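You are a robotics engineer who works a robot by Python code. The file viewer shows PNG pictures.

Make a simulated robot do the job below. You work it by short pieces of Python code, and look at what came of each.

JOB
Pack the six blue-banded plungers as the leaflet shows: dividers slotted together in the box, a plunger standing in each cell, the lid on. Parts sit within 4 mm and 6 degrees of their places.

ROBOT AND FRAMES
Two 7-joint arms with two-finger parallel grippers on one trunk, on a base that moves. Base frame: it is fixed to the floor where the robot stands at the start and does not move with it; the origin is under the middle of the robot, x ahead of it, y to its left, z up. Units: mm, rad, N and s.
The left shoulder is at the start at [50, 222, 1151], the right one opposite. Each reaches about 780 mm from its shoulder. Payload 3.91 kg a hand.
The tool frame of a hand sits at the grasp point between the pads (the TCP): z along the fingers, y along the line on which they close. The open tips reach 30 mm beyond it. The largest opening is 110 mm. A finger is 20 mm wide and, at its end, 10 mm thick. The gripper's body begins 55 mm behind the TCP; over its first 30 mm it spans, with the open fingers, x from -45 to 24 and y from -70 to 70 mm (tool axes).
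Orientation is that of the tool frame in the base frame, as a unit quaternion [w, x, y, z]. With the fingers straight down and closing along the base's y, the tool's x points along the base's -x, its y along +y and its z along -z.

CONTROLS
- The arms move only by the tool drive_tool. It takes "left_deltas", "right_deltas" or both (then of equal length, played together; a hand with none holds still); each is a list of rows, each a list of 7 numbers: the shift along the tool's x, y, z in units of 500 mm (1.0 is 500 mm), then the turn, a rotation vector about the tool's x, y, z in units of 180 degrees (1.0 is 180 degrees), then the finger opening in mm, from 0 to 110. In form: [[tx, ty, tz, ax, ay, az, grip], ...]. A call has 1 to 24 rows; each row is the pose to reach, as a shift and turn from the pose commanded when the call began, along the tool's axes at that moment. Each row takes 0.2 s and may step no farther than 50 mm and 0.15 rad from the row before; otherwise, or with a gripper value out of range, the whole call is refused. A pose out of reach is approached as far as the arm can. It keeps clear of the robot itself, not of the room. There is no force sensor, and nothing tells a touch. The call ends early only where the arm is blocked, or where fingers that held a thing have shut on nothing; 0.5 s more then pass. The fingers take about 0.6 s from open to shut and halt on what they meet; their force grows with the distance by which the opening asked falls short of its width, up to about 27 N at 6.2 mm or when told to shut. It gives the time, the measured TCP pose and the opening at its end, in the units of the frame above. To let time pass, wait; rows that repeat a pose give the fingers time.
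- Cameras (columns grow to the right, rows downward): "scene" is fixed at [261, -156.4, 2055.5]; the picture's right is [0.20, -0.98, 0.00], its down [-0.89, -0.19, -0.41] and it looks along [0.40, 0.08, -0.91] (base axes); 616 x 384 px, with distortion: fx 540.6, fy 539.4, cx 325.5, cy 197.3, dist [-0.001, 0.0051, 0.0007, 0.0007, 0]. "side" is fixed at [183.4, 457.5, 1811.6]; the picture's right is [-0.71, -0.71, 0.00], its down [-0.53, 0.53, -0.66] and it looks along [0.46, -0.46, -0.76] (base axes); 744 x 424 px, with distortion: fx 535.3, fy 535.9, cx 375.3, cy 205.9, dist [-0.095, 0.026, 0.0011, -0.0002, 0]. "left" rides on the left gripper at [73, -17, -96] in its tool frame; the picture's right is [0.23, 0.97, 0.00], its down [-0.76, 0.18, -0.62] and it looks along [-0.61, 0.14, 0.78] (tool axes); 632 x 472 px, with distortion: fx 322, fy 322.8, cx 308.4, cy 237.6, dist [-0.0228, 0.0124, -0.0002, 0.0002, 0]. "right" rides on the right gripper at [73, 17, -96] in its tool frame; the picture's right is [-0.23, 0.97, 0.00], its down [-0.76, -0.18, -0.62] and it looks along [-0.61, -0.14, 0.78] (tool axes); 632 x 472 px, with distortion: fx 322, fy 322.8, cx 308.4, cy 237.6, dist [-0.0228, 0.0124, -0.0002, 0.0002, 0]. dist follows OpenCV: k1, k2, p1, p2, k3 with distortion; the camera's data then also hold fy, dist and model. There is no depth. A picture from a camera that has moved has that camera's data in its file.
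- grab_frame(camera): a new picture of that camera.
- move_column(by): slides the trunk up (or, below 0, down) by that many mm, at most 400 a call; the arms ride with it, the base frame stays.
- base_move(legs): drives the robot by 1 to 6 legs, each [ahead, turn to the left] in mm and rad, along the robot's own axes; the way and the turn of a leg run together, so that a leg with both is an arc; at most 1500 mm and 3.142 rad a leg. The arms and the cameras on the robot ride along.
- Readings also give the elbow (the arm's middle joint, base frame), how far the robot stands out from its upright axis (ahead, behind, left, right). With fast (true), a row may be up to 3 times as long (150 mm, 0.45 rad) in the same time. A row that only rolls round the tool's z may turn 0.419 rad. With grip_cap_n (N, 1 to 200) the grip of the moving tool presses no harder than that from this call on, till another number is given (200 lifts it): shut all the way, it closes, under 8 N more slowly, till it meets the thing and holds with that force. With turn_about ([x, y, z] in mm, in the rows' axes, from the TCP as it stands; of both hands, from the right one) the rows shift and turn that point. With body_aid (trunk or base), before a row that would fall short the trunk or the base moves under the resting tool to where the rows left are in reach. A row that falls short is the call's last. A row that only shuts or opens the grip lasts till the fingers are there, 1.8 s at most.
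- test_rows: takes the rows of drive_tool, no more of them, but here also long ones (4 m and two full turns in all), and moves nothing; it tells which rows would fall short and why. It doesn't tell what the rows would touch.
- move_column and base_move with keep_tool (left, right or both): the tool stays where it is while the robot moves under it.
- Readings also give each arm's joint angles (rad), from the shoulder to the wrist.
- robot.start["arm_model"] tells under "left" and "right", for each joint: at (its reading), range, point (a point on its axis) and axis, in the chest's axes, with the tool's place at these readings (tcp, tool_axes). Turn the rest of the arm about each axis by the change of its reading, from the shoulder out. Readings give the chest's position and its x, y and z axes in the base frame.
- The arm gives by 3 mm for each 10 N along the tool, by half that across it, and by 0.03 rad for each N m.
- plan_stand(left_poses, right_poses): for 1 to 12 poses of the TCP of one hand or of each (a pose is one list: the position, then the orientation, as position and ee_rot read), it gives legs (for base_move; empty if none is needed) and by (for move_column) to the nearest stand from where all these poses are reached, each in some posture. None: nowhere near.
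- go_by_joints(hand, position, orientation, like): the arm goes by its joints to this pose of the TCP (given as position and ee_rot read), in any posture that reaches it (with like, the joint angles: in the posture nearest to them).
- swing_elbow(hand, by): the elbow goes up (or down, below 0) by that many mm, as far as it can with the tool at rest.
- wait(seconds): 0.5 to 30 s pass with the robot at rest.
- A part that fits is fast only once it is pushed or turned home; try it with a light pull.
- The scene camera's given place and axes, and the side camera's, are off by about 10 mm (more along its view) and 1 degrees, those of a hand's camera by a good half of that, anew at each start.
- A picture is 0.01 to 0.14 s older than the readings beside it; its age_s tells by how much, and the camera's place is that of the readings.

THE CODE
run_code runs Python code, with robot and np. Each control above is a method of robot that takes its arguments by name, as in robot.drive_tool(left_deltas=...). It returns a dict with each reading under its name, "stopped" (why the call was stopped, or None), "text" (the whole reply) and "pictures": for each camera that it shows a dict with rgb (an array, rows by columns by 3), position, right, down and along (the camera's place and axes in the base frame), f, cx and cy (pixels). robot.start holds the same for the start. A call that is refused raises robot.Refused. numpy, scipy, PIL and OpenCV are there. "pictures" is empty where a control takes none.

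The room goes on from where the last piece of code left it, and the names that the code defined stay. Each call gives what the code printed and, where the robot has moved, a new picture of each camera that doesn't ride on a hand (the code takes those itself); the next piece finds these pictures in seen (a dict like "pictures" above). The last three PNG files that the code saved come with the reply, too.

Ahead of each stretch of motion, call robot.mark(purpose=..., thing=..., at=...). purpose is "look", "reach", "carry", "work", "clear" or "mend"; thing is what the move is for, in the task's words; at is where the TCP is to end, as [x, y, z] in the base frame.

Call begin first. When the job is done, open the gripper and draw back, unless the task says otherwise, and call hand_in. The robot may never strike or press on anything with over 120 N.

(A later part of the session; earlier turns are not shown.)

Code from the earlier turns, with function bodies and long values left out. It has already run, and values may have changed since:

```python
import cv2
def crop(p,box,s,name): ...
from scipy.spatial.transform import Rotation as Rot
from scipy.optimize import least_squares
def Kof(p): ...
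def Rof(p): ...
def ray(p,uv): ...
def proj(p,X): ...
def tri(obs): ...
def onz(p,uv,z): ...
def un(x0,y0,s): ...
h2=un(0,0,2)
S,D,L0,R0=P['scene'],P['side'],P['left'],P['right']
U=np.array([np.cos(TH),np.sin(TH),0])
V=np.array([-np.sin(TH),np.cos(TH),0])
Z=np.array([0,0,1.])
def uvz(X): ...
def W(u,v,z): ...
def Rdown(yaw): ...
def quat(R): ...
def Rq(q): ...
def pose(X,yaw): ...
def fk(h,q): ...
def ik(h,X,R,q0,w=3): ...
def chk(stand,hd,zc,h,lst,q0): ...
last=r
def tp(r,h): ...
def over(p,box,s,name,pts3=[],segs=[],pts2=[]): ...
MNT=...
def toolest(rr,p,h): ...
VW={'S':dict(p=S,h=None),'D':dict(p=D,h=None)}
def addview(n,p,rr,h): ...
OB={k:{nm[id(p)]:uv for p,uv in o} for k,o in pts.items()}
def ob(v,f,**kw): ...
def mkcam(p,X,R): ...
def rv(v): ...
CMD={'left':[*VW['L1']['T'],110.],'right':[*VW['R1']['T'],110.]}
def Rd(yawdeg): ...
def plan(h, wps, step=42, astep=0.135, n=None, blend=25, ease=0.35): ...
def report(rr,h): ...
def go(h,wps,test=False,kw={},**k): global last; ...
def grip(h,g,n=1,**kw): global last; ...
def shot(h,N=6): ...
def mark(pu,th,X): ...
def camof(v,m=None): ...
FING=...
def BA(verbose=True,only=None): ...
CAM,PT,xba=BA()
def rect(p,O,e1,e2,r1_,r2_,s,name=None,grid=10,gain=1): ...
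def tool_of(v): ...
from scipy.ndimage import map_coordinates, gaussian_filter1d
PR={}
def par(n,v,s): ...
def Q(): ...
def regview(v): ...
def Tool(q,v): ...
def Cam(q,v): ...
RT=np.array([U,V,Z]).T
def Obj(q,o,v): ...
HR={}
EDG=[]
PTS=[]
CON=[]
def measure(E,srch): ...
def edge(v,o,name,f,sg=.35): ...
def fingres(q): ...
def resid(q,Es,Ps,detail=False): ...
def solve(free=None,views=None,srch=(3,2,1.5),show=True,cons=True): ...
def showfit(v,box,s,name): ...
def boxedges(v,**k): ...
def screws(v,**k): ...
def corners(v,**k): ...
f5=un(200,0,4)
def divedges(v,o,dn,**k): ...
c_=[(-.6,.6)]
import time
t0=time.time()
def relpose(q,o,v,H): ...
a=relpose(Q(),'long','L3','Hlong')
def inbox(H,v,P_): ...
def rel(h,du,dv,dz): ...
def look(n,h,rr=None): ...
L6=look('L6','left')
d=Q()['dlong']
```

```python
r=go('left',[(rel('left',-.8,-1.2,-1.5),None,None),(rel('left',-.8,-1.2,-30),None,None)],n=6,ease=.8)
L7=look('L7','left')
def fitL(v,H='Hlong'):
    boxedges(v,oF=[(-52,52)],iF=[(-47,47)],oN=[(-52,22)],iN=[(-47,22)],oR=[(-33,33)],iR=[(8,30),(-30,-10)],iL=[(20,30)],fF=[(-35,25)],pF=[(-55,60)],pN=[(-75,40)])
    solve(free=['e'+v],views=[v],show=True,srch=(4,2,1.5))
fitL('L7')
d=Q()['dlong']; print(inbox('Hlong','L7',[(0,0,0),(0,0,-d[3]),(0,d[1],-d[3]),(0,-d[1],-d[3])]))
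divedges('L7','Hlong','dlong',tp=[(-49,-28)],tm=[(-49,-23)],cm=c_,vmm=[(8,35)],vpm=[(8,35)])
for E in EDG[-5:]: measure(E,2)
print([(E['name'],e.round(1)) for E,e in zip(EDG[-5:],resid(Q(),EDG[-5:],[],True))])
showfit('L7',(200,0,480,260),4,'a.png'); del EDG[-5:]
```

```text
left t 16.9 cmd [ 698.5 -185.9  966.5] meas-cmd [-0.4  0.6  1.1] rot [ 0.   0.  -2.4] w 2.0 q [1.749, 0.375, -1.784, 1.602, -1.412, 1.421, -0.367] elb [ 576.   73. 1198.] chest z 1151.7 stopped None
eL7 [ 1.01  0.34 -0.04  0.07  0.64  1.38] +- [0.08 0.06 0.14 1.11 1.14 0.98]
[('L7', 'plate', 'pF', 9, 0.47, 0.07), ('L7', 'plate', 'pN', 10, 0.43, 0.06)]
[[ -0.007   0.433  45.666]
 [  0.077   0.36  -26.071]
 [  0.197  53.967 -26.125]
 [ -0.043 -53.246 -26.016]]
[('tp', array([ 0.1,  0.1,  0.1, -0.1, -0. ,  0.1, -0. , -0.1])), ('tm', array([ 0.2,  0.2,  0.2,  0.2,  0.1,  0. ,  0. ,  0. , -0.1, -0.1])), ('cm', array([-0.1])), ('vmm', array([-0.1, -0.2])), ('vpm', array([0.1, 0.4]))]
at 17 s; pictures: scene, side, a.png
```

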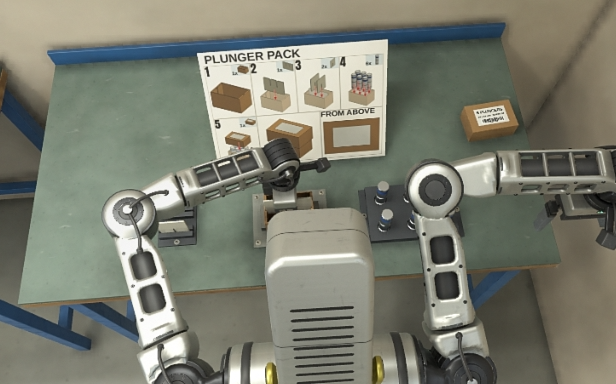

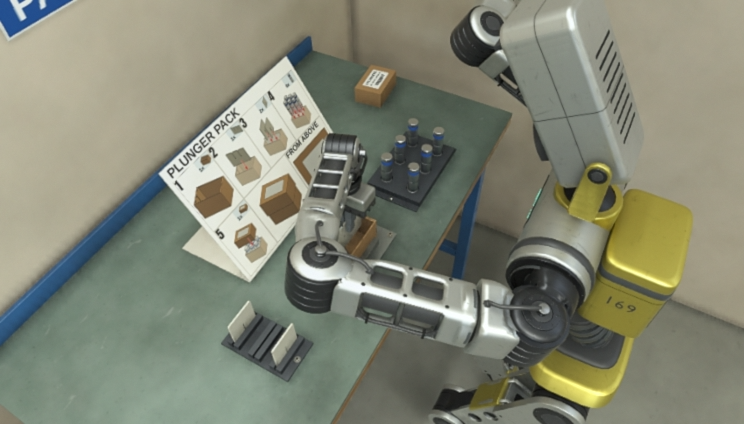

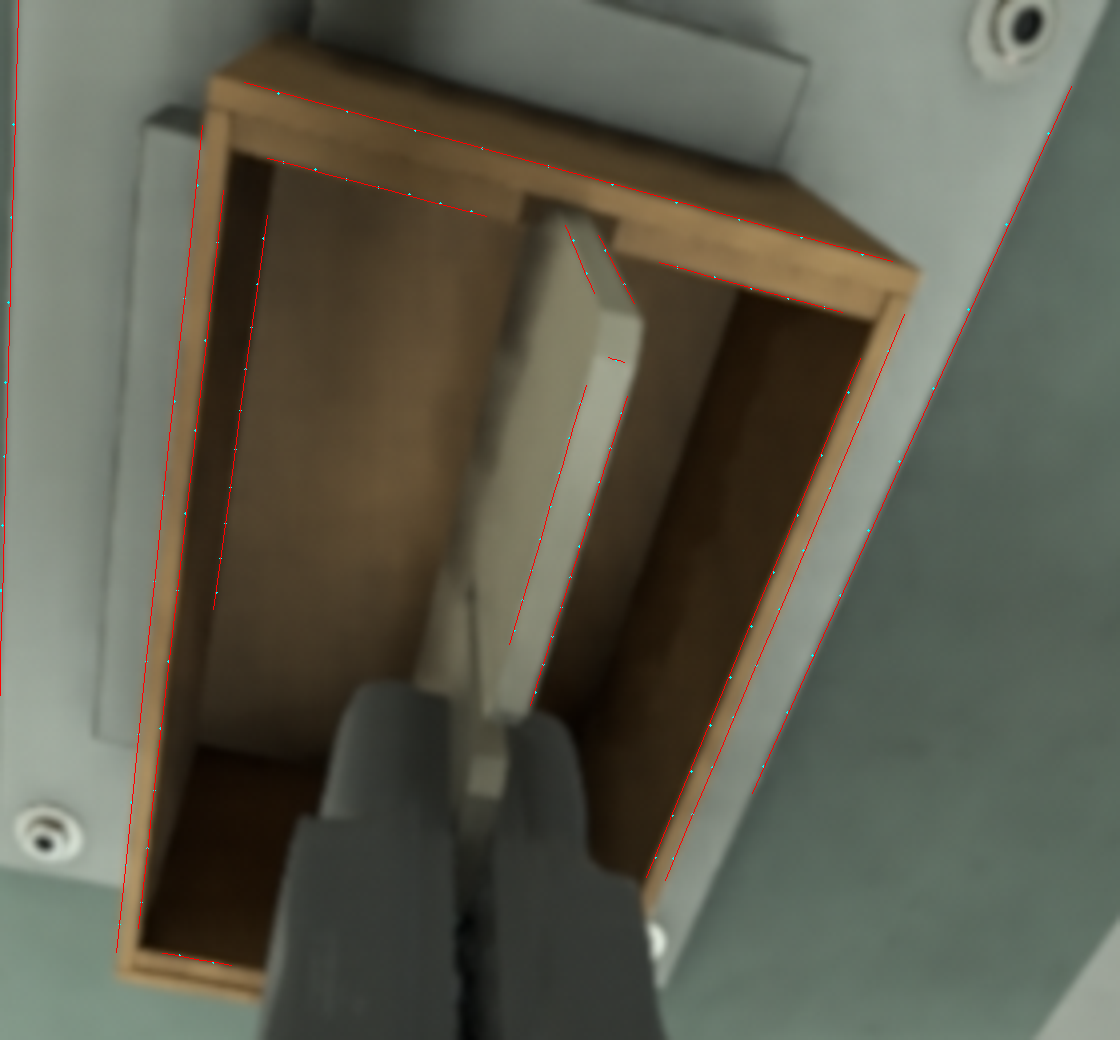

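```python
r=go('left',[(rel('left',0,-.2,-35.5),None,None)],n=5,ease=.7)
L8=look('L8','left')
boxedges('L8',oF=[(-52,52)],iF=[(-47,47)],oN=[(-52,18)],iN=[(-47,18)],oR=[(-33,33)],iR=[(8,30),(-30,-10)],iL=[(24,31)],fF=[(-35,25)],pN=[(-35,40)])
solve(free=['eL8'],views=['L8'],show=True,srch=(5,2,1.5))
d=Q()['dlong']; print(inbox('Hlong','L8',[(0,0,0),(0,0,-d[3]),(0,d[1],-d[3]),(0,-d[1],-d[3])]), uvz(Tool(Q(),'L8')[0]))
divedges('L8','Hlong','dlong',tp=[(-49,-28)],tm=[(-49,-23)],cm=c_)
for E in EDG[-3:]: measure(E,2)
print([(E['name'],e.round(1)) for E,e in zip(EDG[-3:],resid(Q(),EDG[-3:],[],True))])
showfit('L8',(150,0,510,320),3.3,'a.png'); del EDG[-3:]
```

```text
left t 18.2 cmd [ 698.5 -186.1  931. ] meas-cmd [-0.3  1.1  3.6] rot [-0.4 -2.8 -2.4] w 2.0 q [1.688, 0.367, -1.815, 1.592, -1.466, 1.367, -0.361] elb [ 582.   72. 1177.] chest z 1151.9 stopped None
eL8 [ 0.75  0.28 -0.59  0.44 -0.08  0.99] +- [0.05 0.04 0.11 1.15 1.08 0.85]
[('L8', 'box', 'iN', 10, -0.46, 0.08)]
[[  0.117   0.382  12.033]
 [  0.383   0.251 -59.703]
 [  0.503  53.858 -59.801]
 [  0.263 -53.355 -59.606]] [ 698.724 -185.02   933.306]
[('tp', array([0.1, 0.2, 0.2, 0.1, 0.1, 0.1, 0.2, 0.1])), ('tm', array([0.2, 0.2, 0.2, 0.1, 0.1, 0. , 0. , 0.1, 0. , 0. ])), ('cm', array([-0.1]))]
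at 18 s; pictures: scene, side, a.png
```

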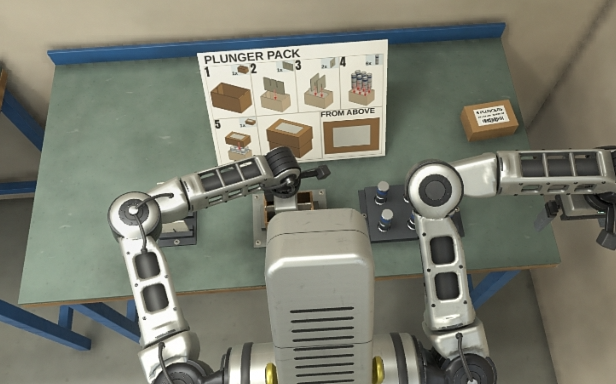

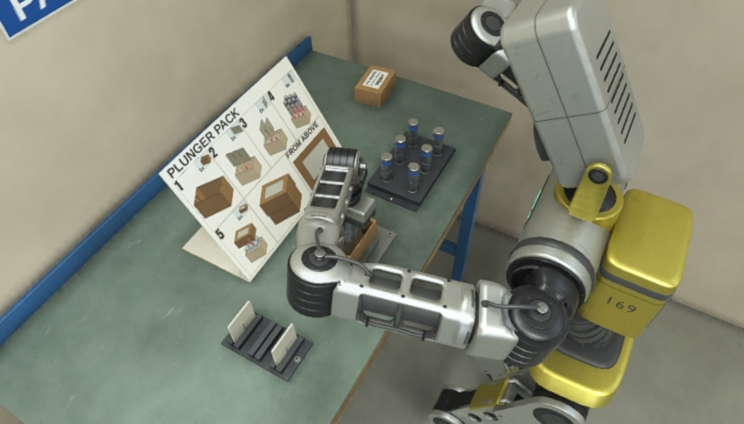

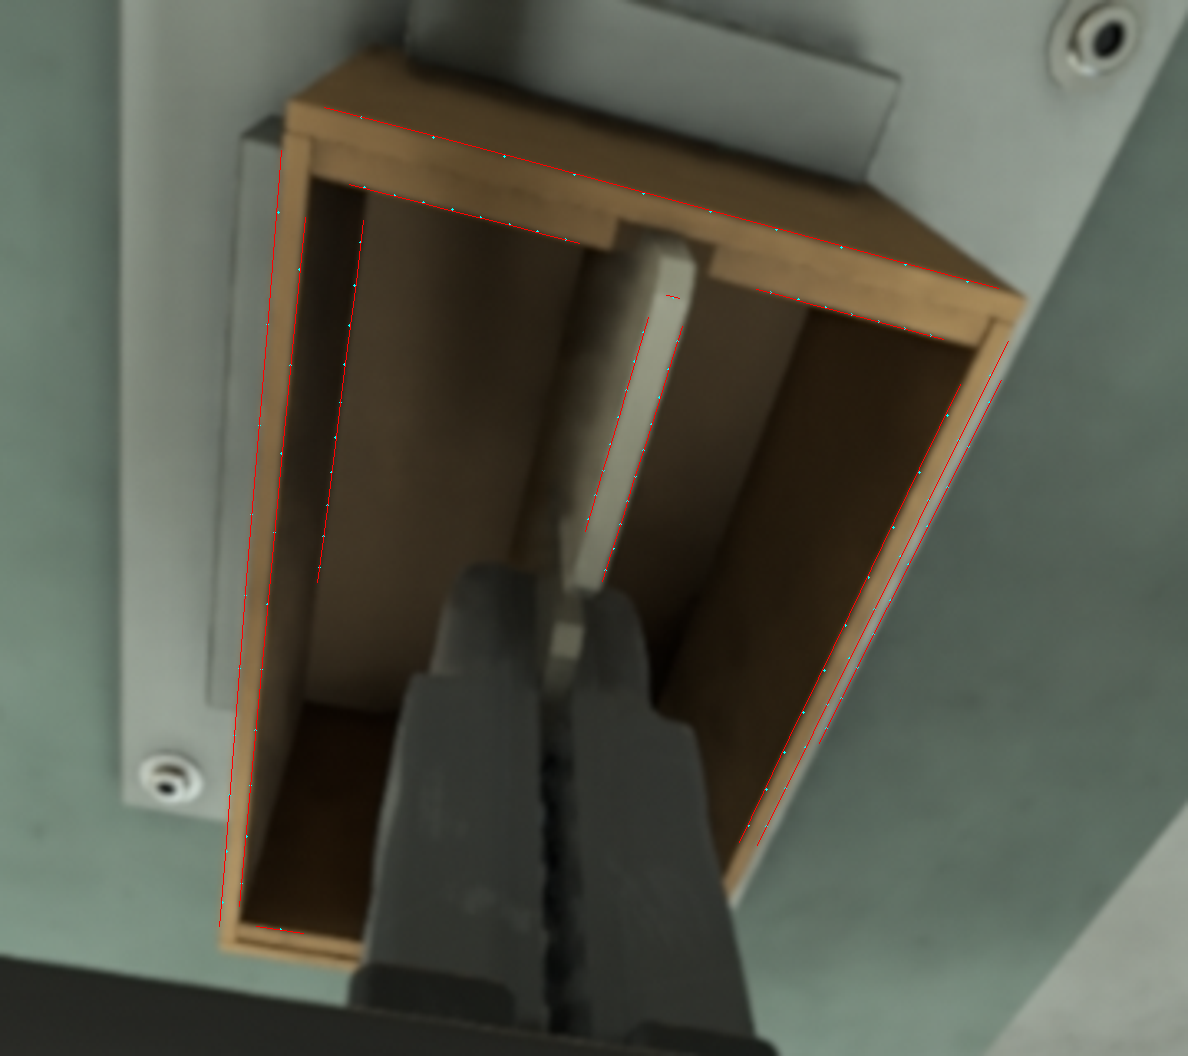

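```python
mark('clear','long divider',rel('left',0,0,55))
grip('left',24)
T1=W(679.7,100,935.5)
mark('reach','first short divider',T1)
r=go('left',[(rel('left',0,0,70),None,None),(W(679.7,100,1005),None,None),(T1,None,None)],step=36,blend=35,ease=.5)
L9=look('L9','left')
divedges('L9','near','dshort',tp=[(-29,29)],tm=[(-29,29)],cm=c_,cp=c_,vmm=[(6,50)])
solve(free=['eL9'],views=['L9'],srch=(4,2,1.5))
HR['Hs1']=HR['Hs2']=HR['Hlong']
print(relpose(Q(),'near','L9','Hs1'))
showfit('L9',(0,0,632,472),2,'a.png')
```

```text
left t 18.8 cmd [ 698.5 -186.1  931. ] meas-cmd [-0.2  1.3  0.1] rot [-0.4 -2.8 -2.4] w 24.3 q [1.684, 0.365, -1.819, 1.593, -1.471, 1.361, -0.36] elb [ 583.   70. 1181.] chest z 1151.6 stopped None
left t 22.8 cmd [679.7 100.  935.5] meas-cmd [ 0.6  1.4 -0.4] rot [-0.4 -2.8 -2.4] w 24.3 q [1.737, 1.161, -1.861, 1.78, -1.538, 1.419, -0.956] elb [ 436.  249. 1166.] chest z 1151.5 stopped None
eL9 [-0.05 -0.58  0.63  0.11  0.03  0.28] +- [0.09 0.09 0.28 1.12 1.18 1.09]
[]
[18.028 -0.372  8.49  -0.005 -0.001 -0.   ]
at 23 s; pictures: scene, side, a.png
```

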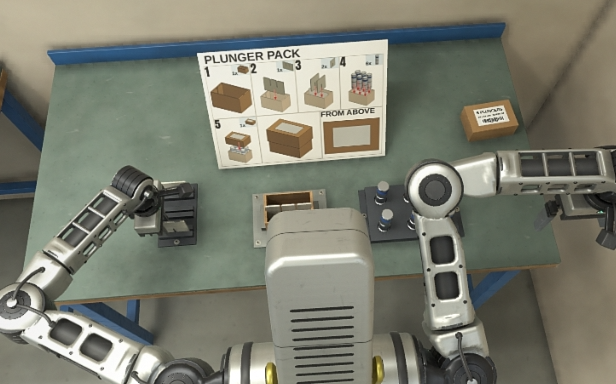

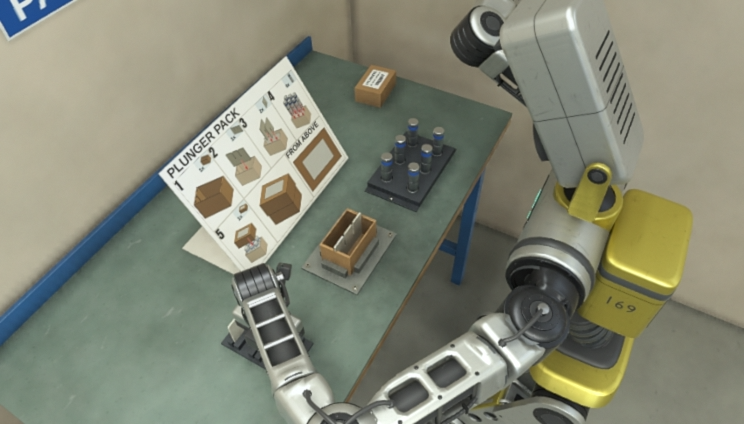

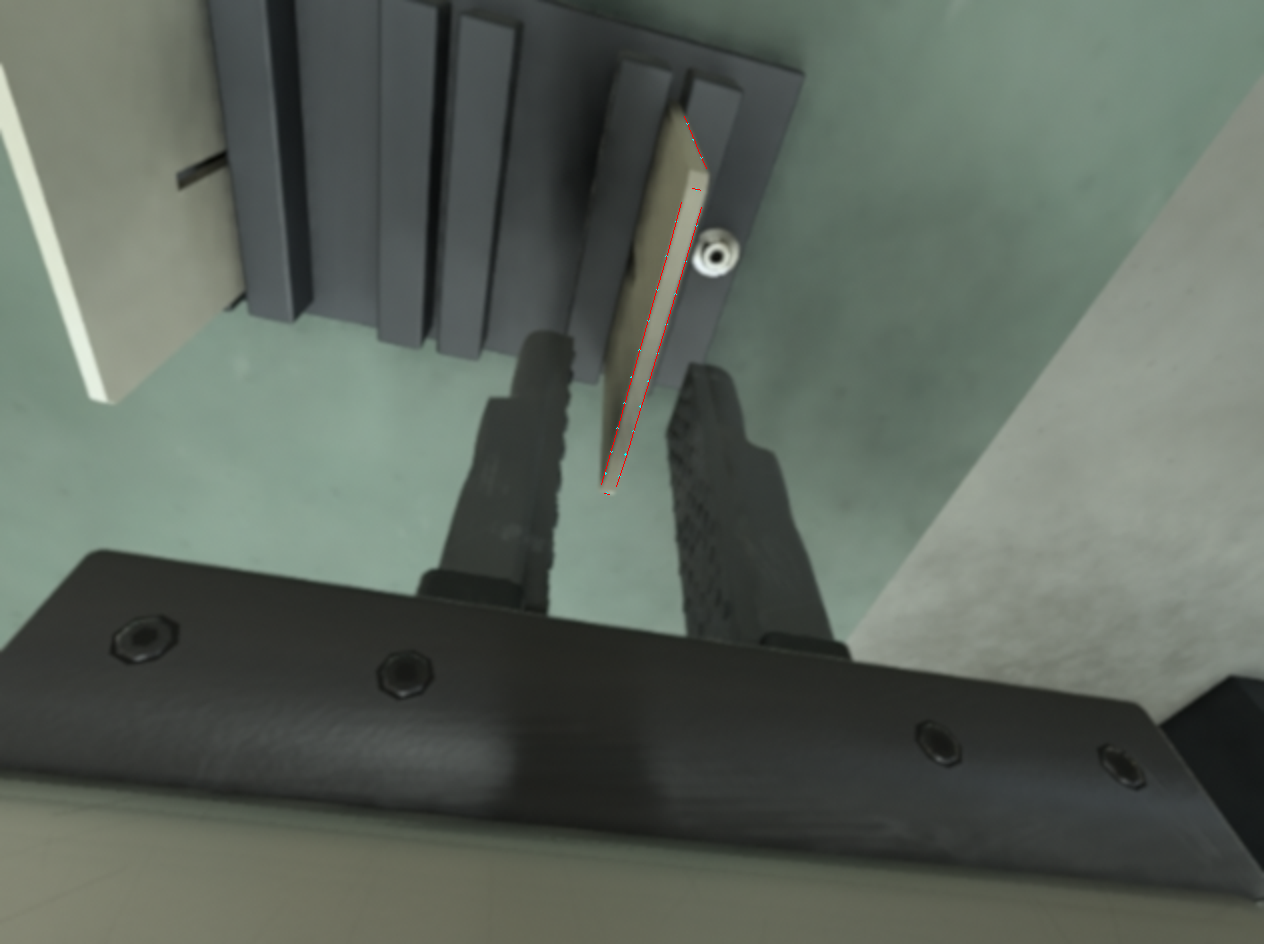

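```python
grip('left',0)
mark('carry','first short divider',W(716.6,-203.7,937))
wp=[(W(679.7,100,995),None,None),(W(700,-50,1048),Rd(48),None),(W(716.6,-203.7,1048),Rd(0),None),(W(716.6,-203.7,1017.5),None,None)]
go('left',wp,step=42,blend=35,test=True)
r=go('left',wp,step=42,blend=35,astep=.125)
L10=look('L10','left')
crop(L10,(0,0,632,472),2,'a.png')
```

```text
left t 23.3 cmd [679.7 100.  935.5] meas-cmd [ 0.6  1.4 -0.3] rot [-0.4 -2.8 -2.4] w 1.8 q [1.737, 1.161, -1.861, 1.78, -1.538, 1.419, -0.956] elb [ 436.  249. 1166.] chest z 1151.5 stopped None
19 every row is in reach
left t 27.7 cmd [ 716.6 -203.7 1017.5] meas-cmd [ 0.3  0.7 -1.1] rot [-3.4  4.5  0.7] w 1.8 q [1.775, 0.302, -1.672, 1.456, -1.37, 1.553, -1.991] elb [ 581.   50. 1206.] chest z 1151.4 stopped None
at 28 s; pictures: scene, side, a.png
```

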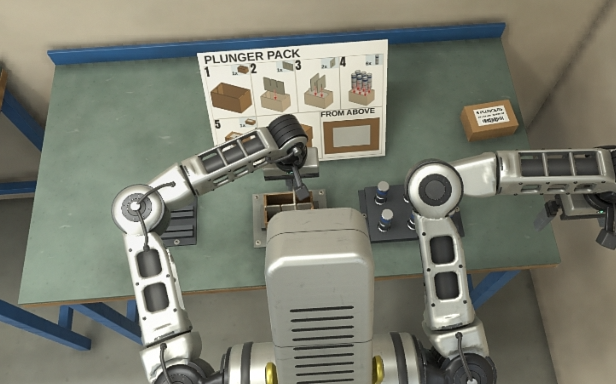

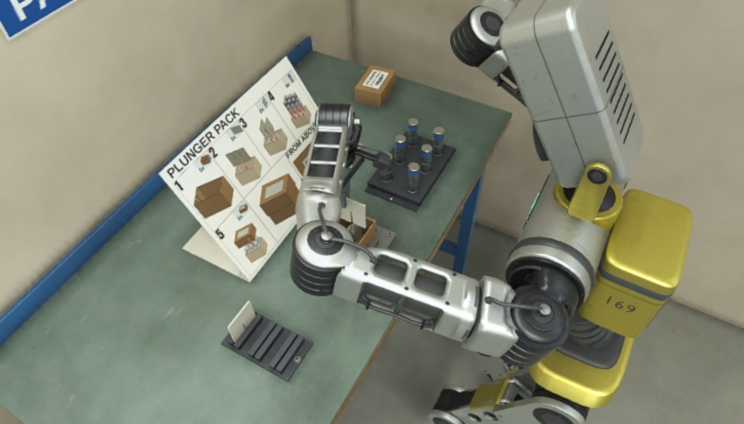

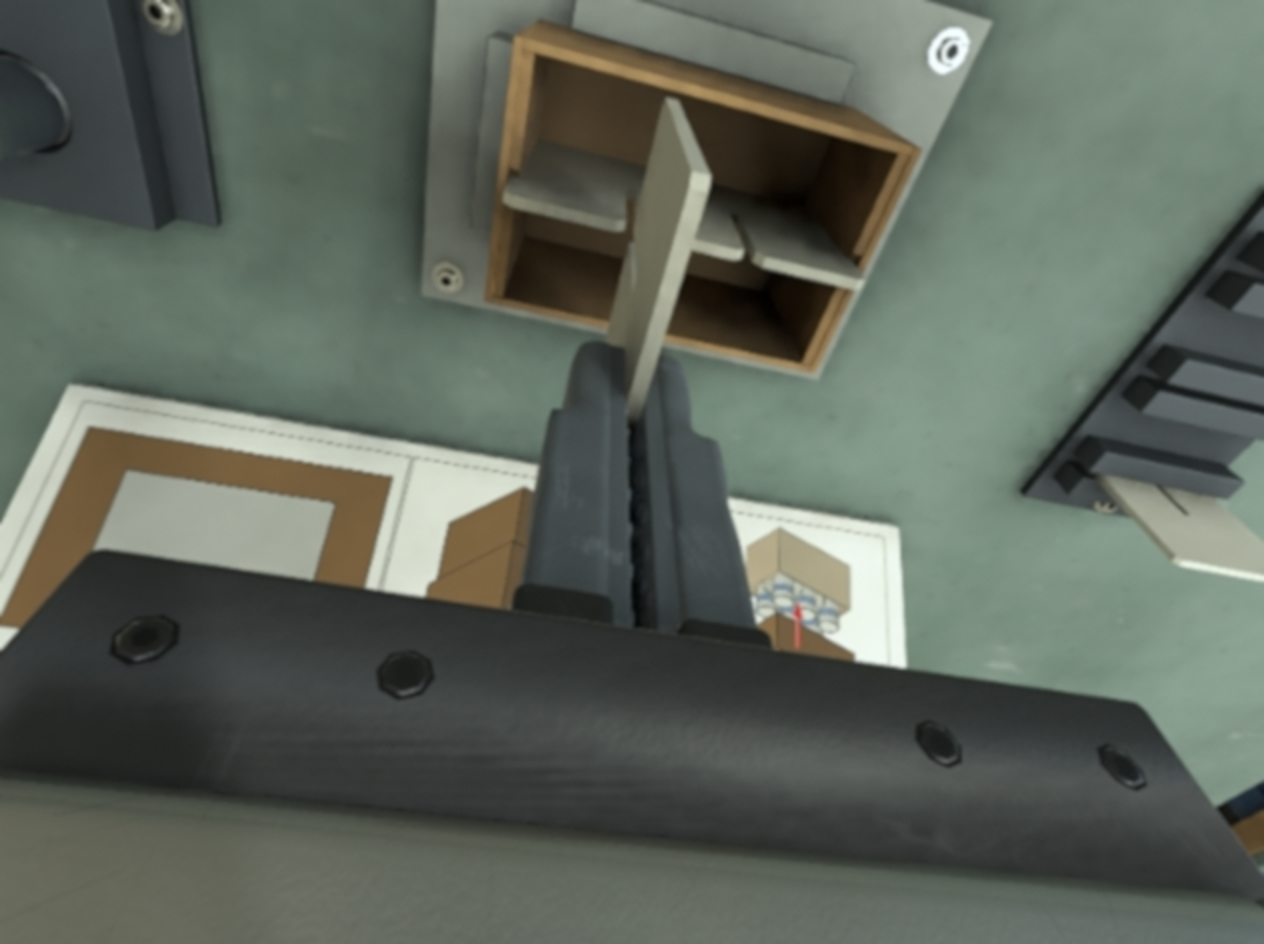

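```python
PR['dshort'][0][3]=PR['dshort'][1][3]=72; PR['dshort'][2][3]=.7
PR['dlong'][1][3]=72; PR['dlong'][2][3]=1
boxedges('L10',oN=[(-52,52)],iN=[(-47,47)],oF=[(-52,-20),(10,52)],iF=[(-47,-20),(10,47)],oR=[(-32,-6),(14,32)],iR=[(-30,-8),(14,30)],oL=[(-32,-4),(14,32)],iL=[(-30,-8),(14,30)],pR=[(-40,65)],pL=[(-65,-35)])
screws('L10',NL=h2(949,50),FR=h2(447,278))
solve(free=['eL10'],views=['L10'],srch=(4,2,1.5))
a=relpose(Q(),'near','L9','Hs1')
par('Hs1',[a[0],-.1,a[2],0,0,0],[3,.3,3,.003,.02,.003])
CON.append(lambda q:((q['Hs1']-relpose(q,'near','L9','Hs1'))/np.array([.2,1,.3,1,.005,1]))[[0,2,4]])
divedges('L10','Hs1','dshort',tp=[(-29,5)],tm=[(-29,5)],cm=c_,vmm=[(8,60)],vpm=[(8,60)],bp=[(-29,-16),(14,28)])
solve(free=['Hs1'],views=['L10'],srch=(2.5,1.5))
solve(srch=(0,))
d=Q()['dshort']; print(inbox('Hs1','L10',[(0,0,0),(0,0,-d[3]),(0,d[1],-d[3]),(0,-d[1],-d[3])]), uvz(Tool(Q(),'L10')[0]))
showfit('L10',(200,0,500,220),4,'a.png')
O,Rb=Obj(Q(),'box','L10')
rect(Cam(Q(),'L10'),O+12*Z-1.5*Rb[:,0],-Rb[:,1],-Z,(-62,62),(-15,45),10,'b.png');
```

```text
eL10 [ 0.32 -0.08 -0.63  1.23 -0.83  0.58] +- [0.13 0.15 0.14 1.31 1.18 0.83]
[('L10', 'box', 'oL', 6, -0.55, 0.08), ('L10', 'plate', 'pR', 9, 0.84, 0.11), ('L10', 'plate', 'pL', 6, 0.45, 0.05), ('L10', 'plate', 'FR', 2, 0.69, 0.21)]
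Hs1 [18.06 -0.09  8.46  0.42  3.09  1.19] +- [0.08 0.07 0.28 1.1  2.73 2.02]
[('L10', 'box', 'oL', 6, -0.54, 0.08), ('L10', 'plate', 'pR', 9, 0.84, 0.11), ('L10', 'plate', 'pL', 6, 0.45, 0.05), ('L10', 'plate', 'FR', 2, 0.69, 0.21)]
mleft [ 0.76 -1.58  0.61 -3.73 -5.   -3.69] +- [0.4  0.23 0.8  1.13 1.27 1.61]
mright [ 3.52  3.09 -4.62 -2.83  1.34  5.61] +- [1.11 1.37 1.1  7.09 7.72 4.96]
eL0 [-0.47 -0.09 -0.32 -0.37  0.5   0.08] +- [0.69 0.57 0.64 1.17 1.13 1.11]
eL1 [-0.55  0.24 -0.21  0.51  0.63 -0.63] +- [0.51 0.46 0.48 1.11 1.18 1.08]
eL2 [ 0.01 -0.25  0.02 -0.15  0.09  0.11] +- [0.4  0.38 0.49 1.13 1.14 0.97]
eL3 [-0.08 -0.21 -0.41 -0.11 -0.33 -0.28] +- [0.38 0.37 0.43 1.07 1.15 0.97]
eL5 [-0.01  0.57  0.35  0.05 -0.33 -0.2 ] +- [0.36 0.33 0.36 1.1  1.11 0.95]
eR1 [-0. -0.  0. -0.  0.  0.] +- [0.7 0.7 0.7 1.2 1.2 1.2]
fing [ 9.3   0.88 30.3 ] +- [0.16 0.21 0.65]
box [ 698.46 -186.52  918.33   -0.6     0.92   -1.44] +- [0.32 0.38 0.87 1.03 1.08 1.77]
dbox [36.29 56.25 33.71 50.69 59.71] +- [0.1  0.14 0.09 0.13 0.83]
plate [ 698.32 -186.45  854.42   -0.     -0.01   -0.8 ] +- [0.36 0.42 1.04 0.3  0.3  2.18]
dplate [69.66 89.56 59.09 78.7   2.12] +- [0.24 0.31 0.22 0.27 0.64]
dlong [ 1.6  53.61 51.19 71.96] +- [0.02 0.29 0.28 0.85]
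dshort [ 1.62 33.29 31.32 72.04] +- [0.02 0.2  0.19 0.67]
long [729.46  82.98 926.83   0.14   5.32  -0.63] +- [0.39 0.52 0.94 0.98 2.97 1.93]
far [779.61  83.23 926.21   0.02  -0.43  -2.22] +- [0.49 0.58 0.99 0.99 3.   2.59]
near [679.63  82.99 927.09  -0.07   0.65  -1.65] +- [0.4  0.47 0.87 0.97 4.19 2.66]
Hlong [ 1.15 -0.17  3.45  0.67  0.52  2.39] +- [0.45 0.17 0.94 1.69 2.43 2.37]
eL6 [ 0.17 -0.3   0.6  -0.05 -0.18 -0.84] +- [0.35 0.32 0.35 1.14 1.1  1.03]
eL7 [0.62 0.3  0.21 0.14 0.44 0.77] +- [0.35 0.31 0.34 1.13 1.13 0.99]
eL8 [ 0.35  0.28 -0.3   0.4  -0.24  0.32] +- [0.35 0.32 0.37 1.16 1.12 0.91]
eL9 [-0.08 -0.38  0.25  0.18  0.05  0.17] +- [0.4  0.38 0.53 1.16 1.19 1.16]
eL10 [ 0.07 -0.13 -0.33  0.71 -0.48 -0.12] +- [0.42 0.37 0.35 1.22 1.16 0.91]
Hs1 [18.27 -0.15  8.17  0.21  1.32  1.03] +- [0.4  0.16 0.9  1.66 3.19 2.22]
[('L5', 'box', 'oL', 2, 1.0, 0.05), ('L1', 'box', 'iF', 6, -0.4, 0.0), ('L1', 'box', 'oR', 7, 0.35, 0.09), ('L1', 'box', 'oL', 6, -0.33, 0.14), ('L1', 'box', 'iL', 2, 0.35, 0.0), ('L2', 'far', 'cp', 1, -0.59, 0.0), ('L2', 'far', 'vmp', 3, 0.17, 0.59), ('L10', 'box', 'oL', 6, -0.44, 0.06), ('L10', 'plate', 'pR', 9, 0.34, 0.1), ('L5', 'plate', 'NR', 2, -0.44, 0.46), ('L5', 'box', 'NR', 2, 0.12, 0.7), ('L5', 'box', 'FL', 2, -1.19, 0.71), ('L1', 'box', 'NL', 2, 0.18, 0.67), ('L1', 'box', 'FL', 2, -0.16, 0.45), ('L0', 'plate', 'FL', 2, -0.32, 0.42), ('L1', 'near', 'nearL', 2, 0.0, 0.71), ('L1', 'long', 'longR', 2, 0.52, 0.0), ('L1', 'long', 'botR', 2, -0.55, 0.45), ('L10', 'plate', 'FR', 2, 0.37, 0.13)]
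[[ -1.004 -15.977  89.891]
 [ -1.254 -16.155  17.852]
 [ 32.037 -16.119  17.736]
 [-34.546 -16.191  17.967]] [ 715.804 -202.255 1016.348]
at 28 s; pictures: a.png, b.png
```

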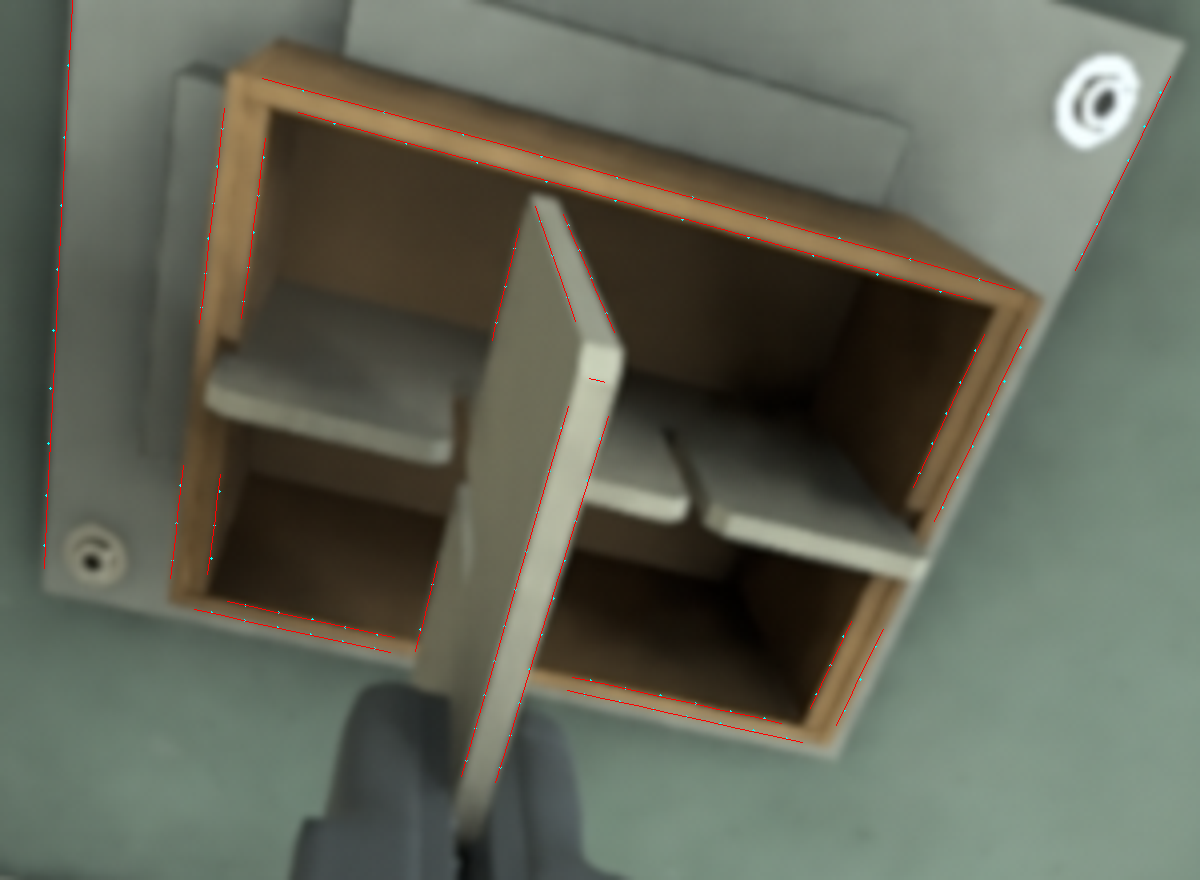

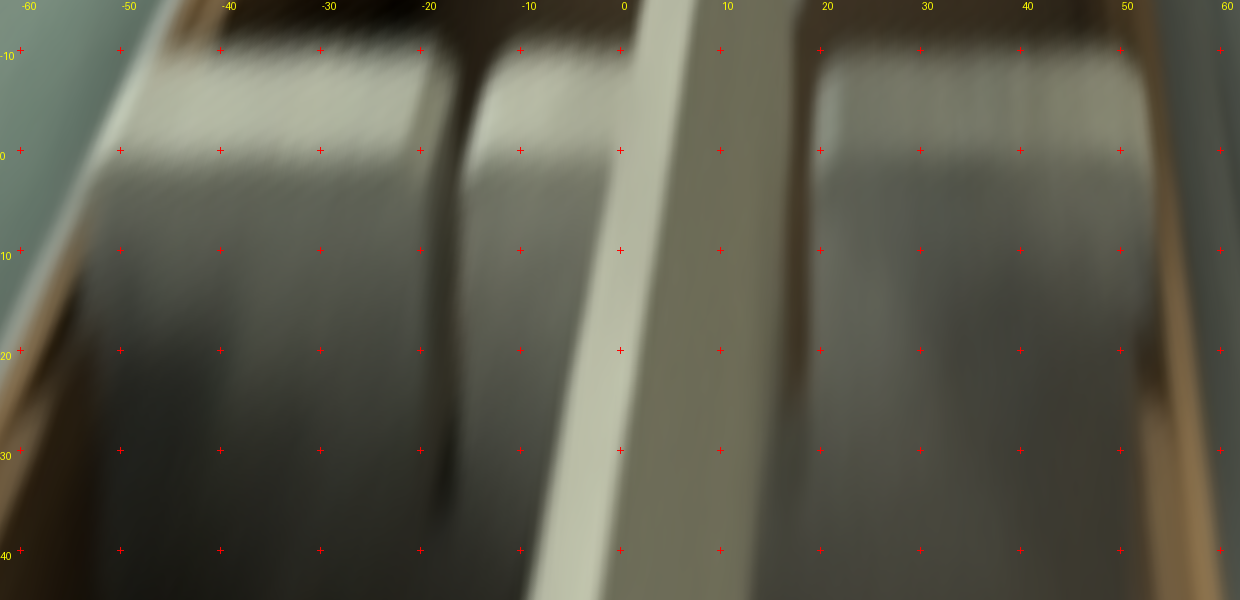

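```python
r=go('left',[(rel('left',.9,-.9,-3),None,None),(rel('left',.9,-.9,-35),None,None)],n=7,ease=.8)
L11=look('L11','left')
def chkshort(v,H,left=False):
    a,b=((-52,14),(48,52)) if left else ((-52,-22),(14,52))
    boxedges(v,oN=[(-52,52)],iN=[(-47,47)],oF=[a,b],iF=[(-47,a[1])],oR=[(-32,-6),(16,32)],iR=[(-30,-8),(16,30)],oL=[(-32,-4),(16,32)],iL=[(-30,-8),(16,30)])
    solve(free=['e'+v],views=[v],srch=(5,2,1.5))
    d=Q()['dshort']; print(inbox(H,v,[(0,0,0),(0,0,-d[3]),(0,d[1],-d[3]),(0,-d[1],-d[3])]), uvz(Tool(Q(),v)[0]))
    divedges(v,H,'dshort',tp=[(-29,5)],tm=[(-29,5)],cm=c_)
    for E in EDG[-3:]: measure(E,3)
    print([(E['name'],e.round(1)) for E,e in zip(EDG[-3:],resid(Q(),EDG[-3:],[],True))])
    showfit(v,(130,0,570,300),2.8,'a.png'); del EDG[-3:]
chkshort('L11','Hs1')
```

```text
left t 29.5 cmd [ 717.5 -204.6  982.5] meas-cmd [0.5 0.4 0.1] rot [-3.4  4.5  0.7] w 1.8 q [1.719, 0.302, -1.702, 1.464, -1.417, 1.499, -1.984] elb [ 585.   56. 1194.] chest z 1151.4 stopped None
eL11 [-0.21  0.98  1.11  0.81  1.82  1.62] +- [0.13 0.1  0.16 1.31 1.83 1.  ]
[('L11', 'box', 'oF', 7, 0.34, 0.08), ('L11', 'box', 'oL', 7, 1.51, 0.09), ('L11', 'box', 'oL', 3, 1.2, 0.02), ('L11', 'box', 'iL', 4, -1.0, 0.03), ('L11', 'box', 'iL', 2, -0.62, 0.09)]
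[[  0.682 -16.36   57.578]
 [  0.251 -16.454 -14.461]
 [ 33.542 -16.355 -14.66 ]
 [-33.04  -16.552 -14.261]] [ 717.48  -202.634  983.988]
[('tp', array([-0. ,  0.1,  0.1, -0. , -0. , -0. ,  0.1, -0. ,  0.2,  0.1])), ('tm', array([-0.1, -0. ,  0.1,  0.1, -0.1, -0.2, -0.2, -0.1, -0. ,  0.1])), ('cm', array([-0.1]))]
at 30 s; pictures: scene, side, a.png
```

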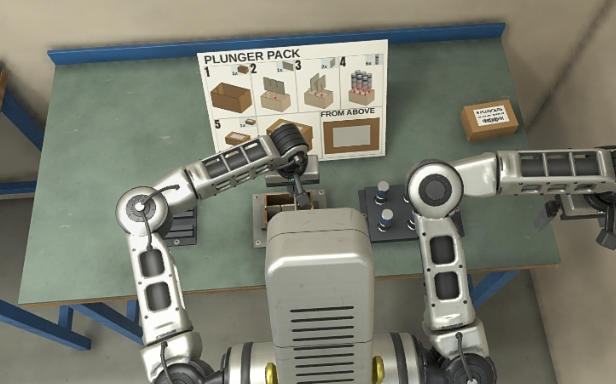

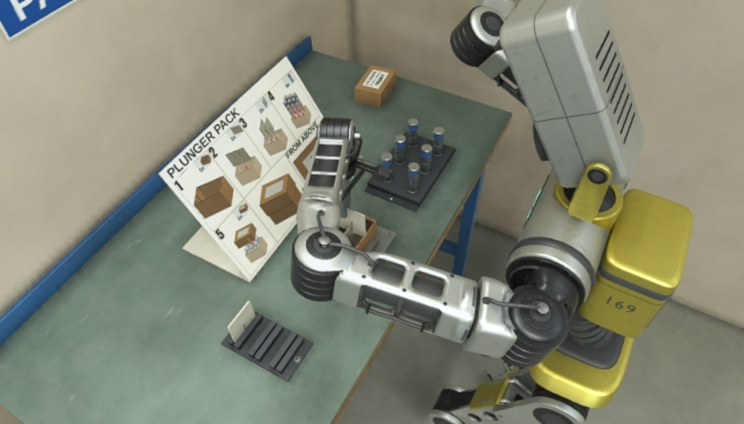

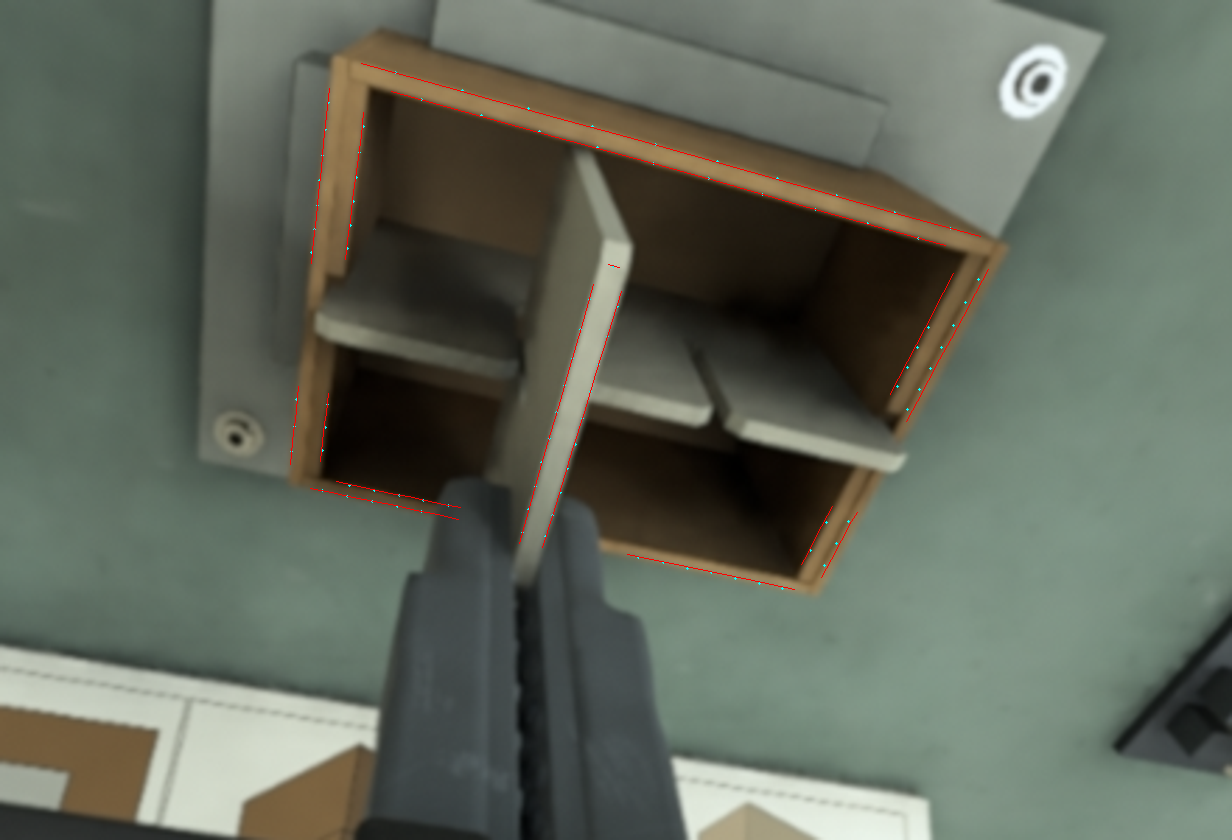

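```python
def drop(v,*names): EDG[:]=[E for E in EDG if not(E['v']==v and (not names or E['name'] in names))]
drop('L11','oL'); solve(free=['eL11'],views=['L11'],srch=(2,1.5))
d=Q()['dshort']; print(inbox('Hs1','L11',[(0,0,0),(0,0,-d[3])]), uvz(Tool(Q(),'L11')[0]))
r=go('left',[(rel('left',0,-.2,-46.5),None,None)],n=7,ease=.7)
L12=look('L12','left')
def chkshort(v,H,far=[(-47,-40),(20,47)]):
    boxedges(v,oN=[(-52,52)],iN=[(-47,47)],oF=far,oR=[(-32,-6)],iR=[(-30,-8),(20,30)],iL=[(-30,-8),(20,30)])
    solve(free=['e'+v],views=[v],srch=(5,2,1.5))
    d=Q()['dshort']; print(inbox(H,v,[(0,0,0),(0,0,-d[3]),(0,d[1],-d[3]),(0,-d[1],-d[3])]), uvz(Tool(Q(),v)[0]))
    divedges(v,H,'dshort',tp=[(-29,5)],tm=[(-29,5)],cm=c_)
    for E in EDG[-3:]: measure(E,3)
    print([(E['name'],e.round(1)) for E,e in zip(EDG[-3:],resid(Q(),EDG[-3:],[],True))])
    showfit(v,(80,0,620,330),2.3,'a.png'); del EDG[-3:]
chkshort('L12','Hs1')
```

```text
eL11 [-0.16  0.98  0.5   0.   -0.27  2.03] +- [0.09 0.09 0.12 1.14 1.12 0.97]
[]
[[  0.741 -16.393  56.934]
 [  0.438 -16.586 -15.105]] [ 717.524 -202.65   983.376]
left t 31.2 cmd [ 717.5 -204.8  936. ] meas-cmd [1.6 0.6 2.9] rot [ 0.3  2.  -1.3] w 1.8 q [1.642, 0.293, -1.745, 1.459, -1.484, 1.426, -1.977] elb [ 588.   50. 1166.] chest z 1151.5 stopped None
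eL12 [-1.12  0.13 -0.07  0.12 -0.01 -0.93] +- [0.05 0.05 0.09 1.13 1.06 0.82]
[]
[[  0.613 -16.919  11.817]
 [  0.435 -16.875 -60.223]
 [ 33.727 -16.853 -60.305]
 [-32.856 -16.898 -60.141]] [ 717.34  -203.278  938.292]
[('tp', array([0.2, 0.2, 0.2, 0.2, 0.2, 0.2, 0.3, 0.1, 0.1, 0.2])), ('tm', array([-0.1, -0.1, -0. , -0. ,  0.1,  0.1,  0.1,  0.2, -0.1, -0.1])), ('cm', array([-0.1]))]
at 31 s; pictures: scene, side, a.png
```

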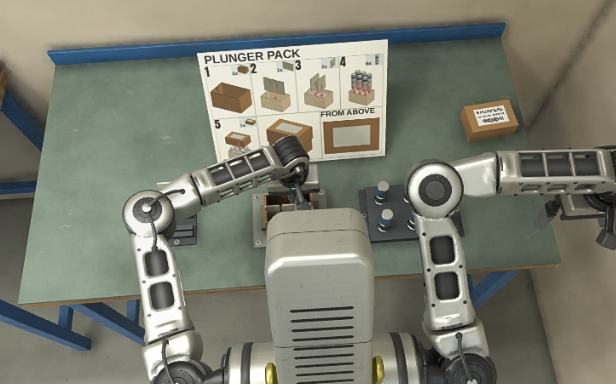

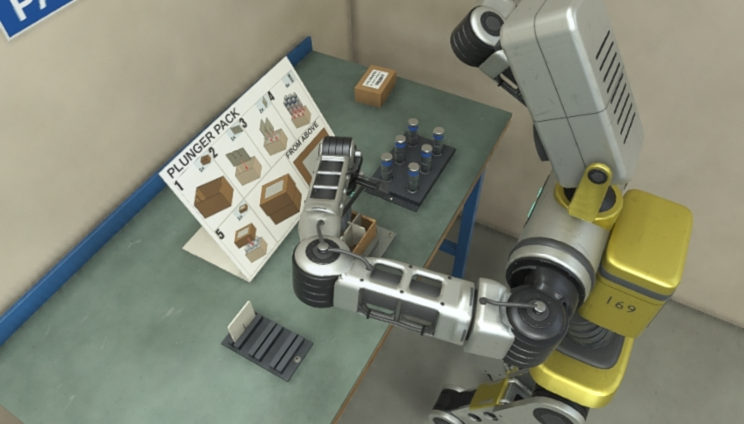

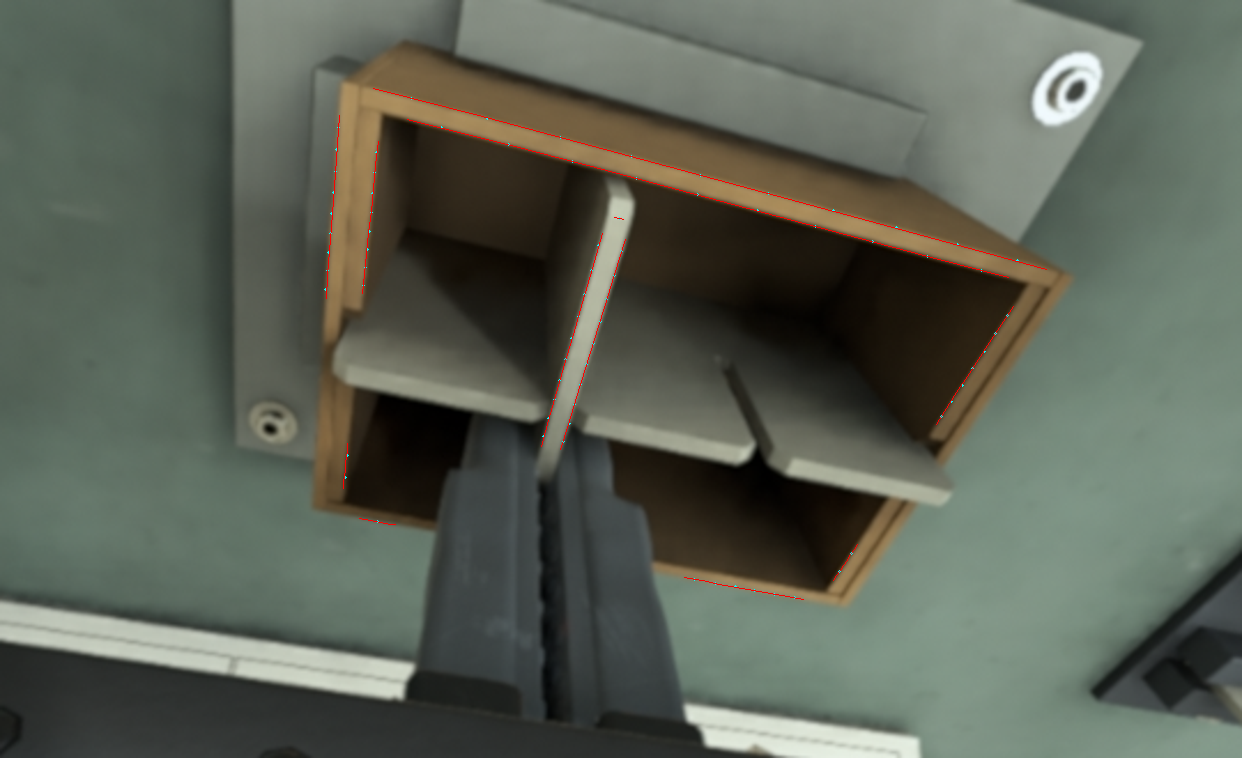

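```python
mark('clear','first short divider',rel('left',0,0,55))
grip('left',18)
T2=W(779.4,99.9,935.5)
mark('reach','second short divider',T2)
r=go('left',[(rel('left',0,0,75),None,None),(W(779.4,99.9,1010),Rd(90),24),(T2,None,None)],step=42,blend=35,astep=.125,ease=.45)
L13=look('L13','left')
divedges('L13','far','dshort',tp=[(-29,29)],tm=[(-29,29)],cm=c_,cp=c_,vmm=[(6,50)])
solve(free=['eL13'],views=['L13'],srch=(4,2,1.5))
print(relpose(Q(),'far','L13','Hs2'))
showfit('L13',(0,0,632,472),2,'a.png')
```

```text
left t 31.9 cmd [ 717.5 -204.8  936. ] meas-cmd [ 0.9 -0.9  0.4] rot [ 0.3  2.  -1.3] w 17.9 q [1.641, 0.293, -1.747, 1.459, -1.485, 1.424, -1.976] elb [ 588.   52. 1168.] chest z 1151.4 stopped None
left t 37.1 cmd [779.4  99.9 935.5] meas-cmd [0.3 0.2 0.5] rot [-2.8  0.4 -2.4] w 23.9 q [1.662, 0.85, -1.813, 1.26, -1.457, 1.424, -1.168] elb [ 507.  196. 1167.] chest z 1152.0 stopped None
eL13 [ 0.33  0.6  -1.02  0.5  -0.27  0.65] +- [0.1  0.1  0.29 1.18 1.2  1.16]
[]
[17.514 -0.45   8.639  0.001 -0.003  0.003]
at 37 s; pictures: scene, side, a.png
```

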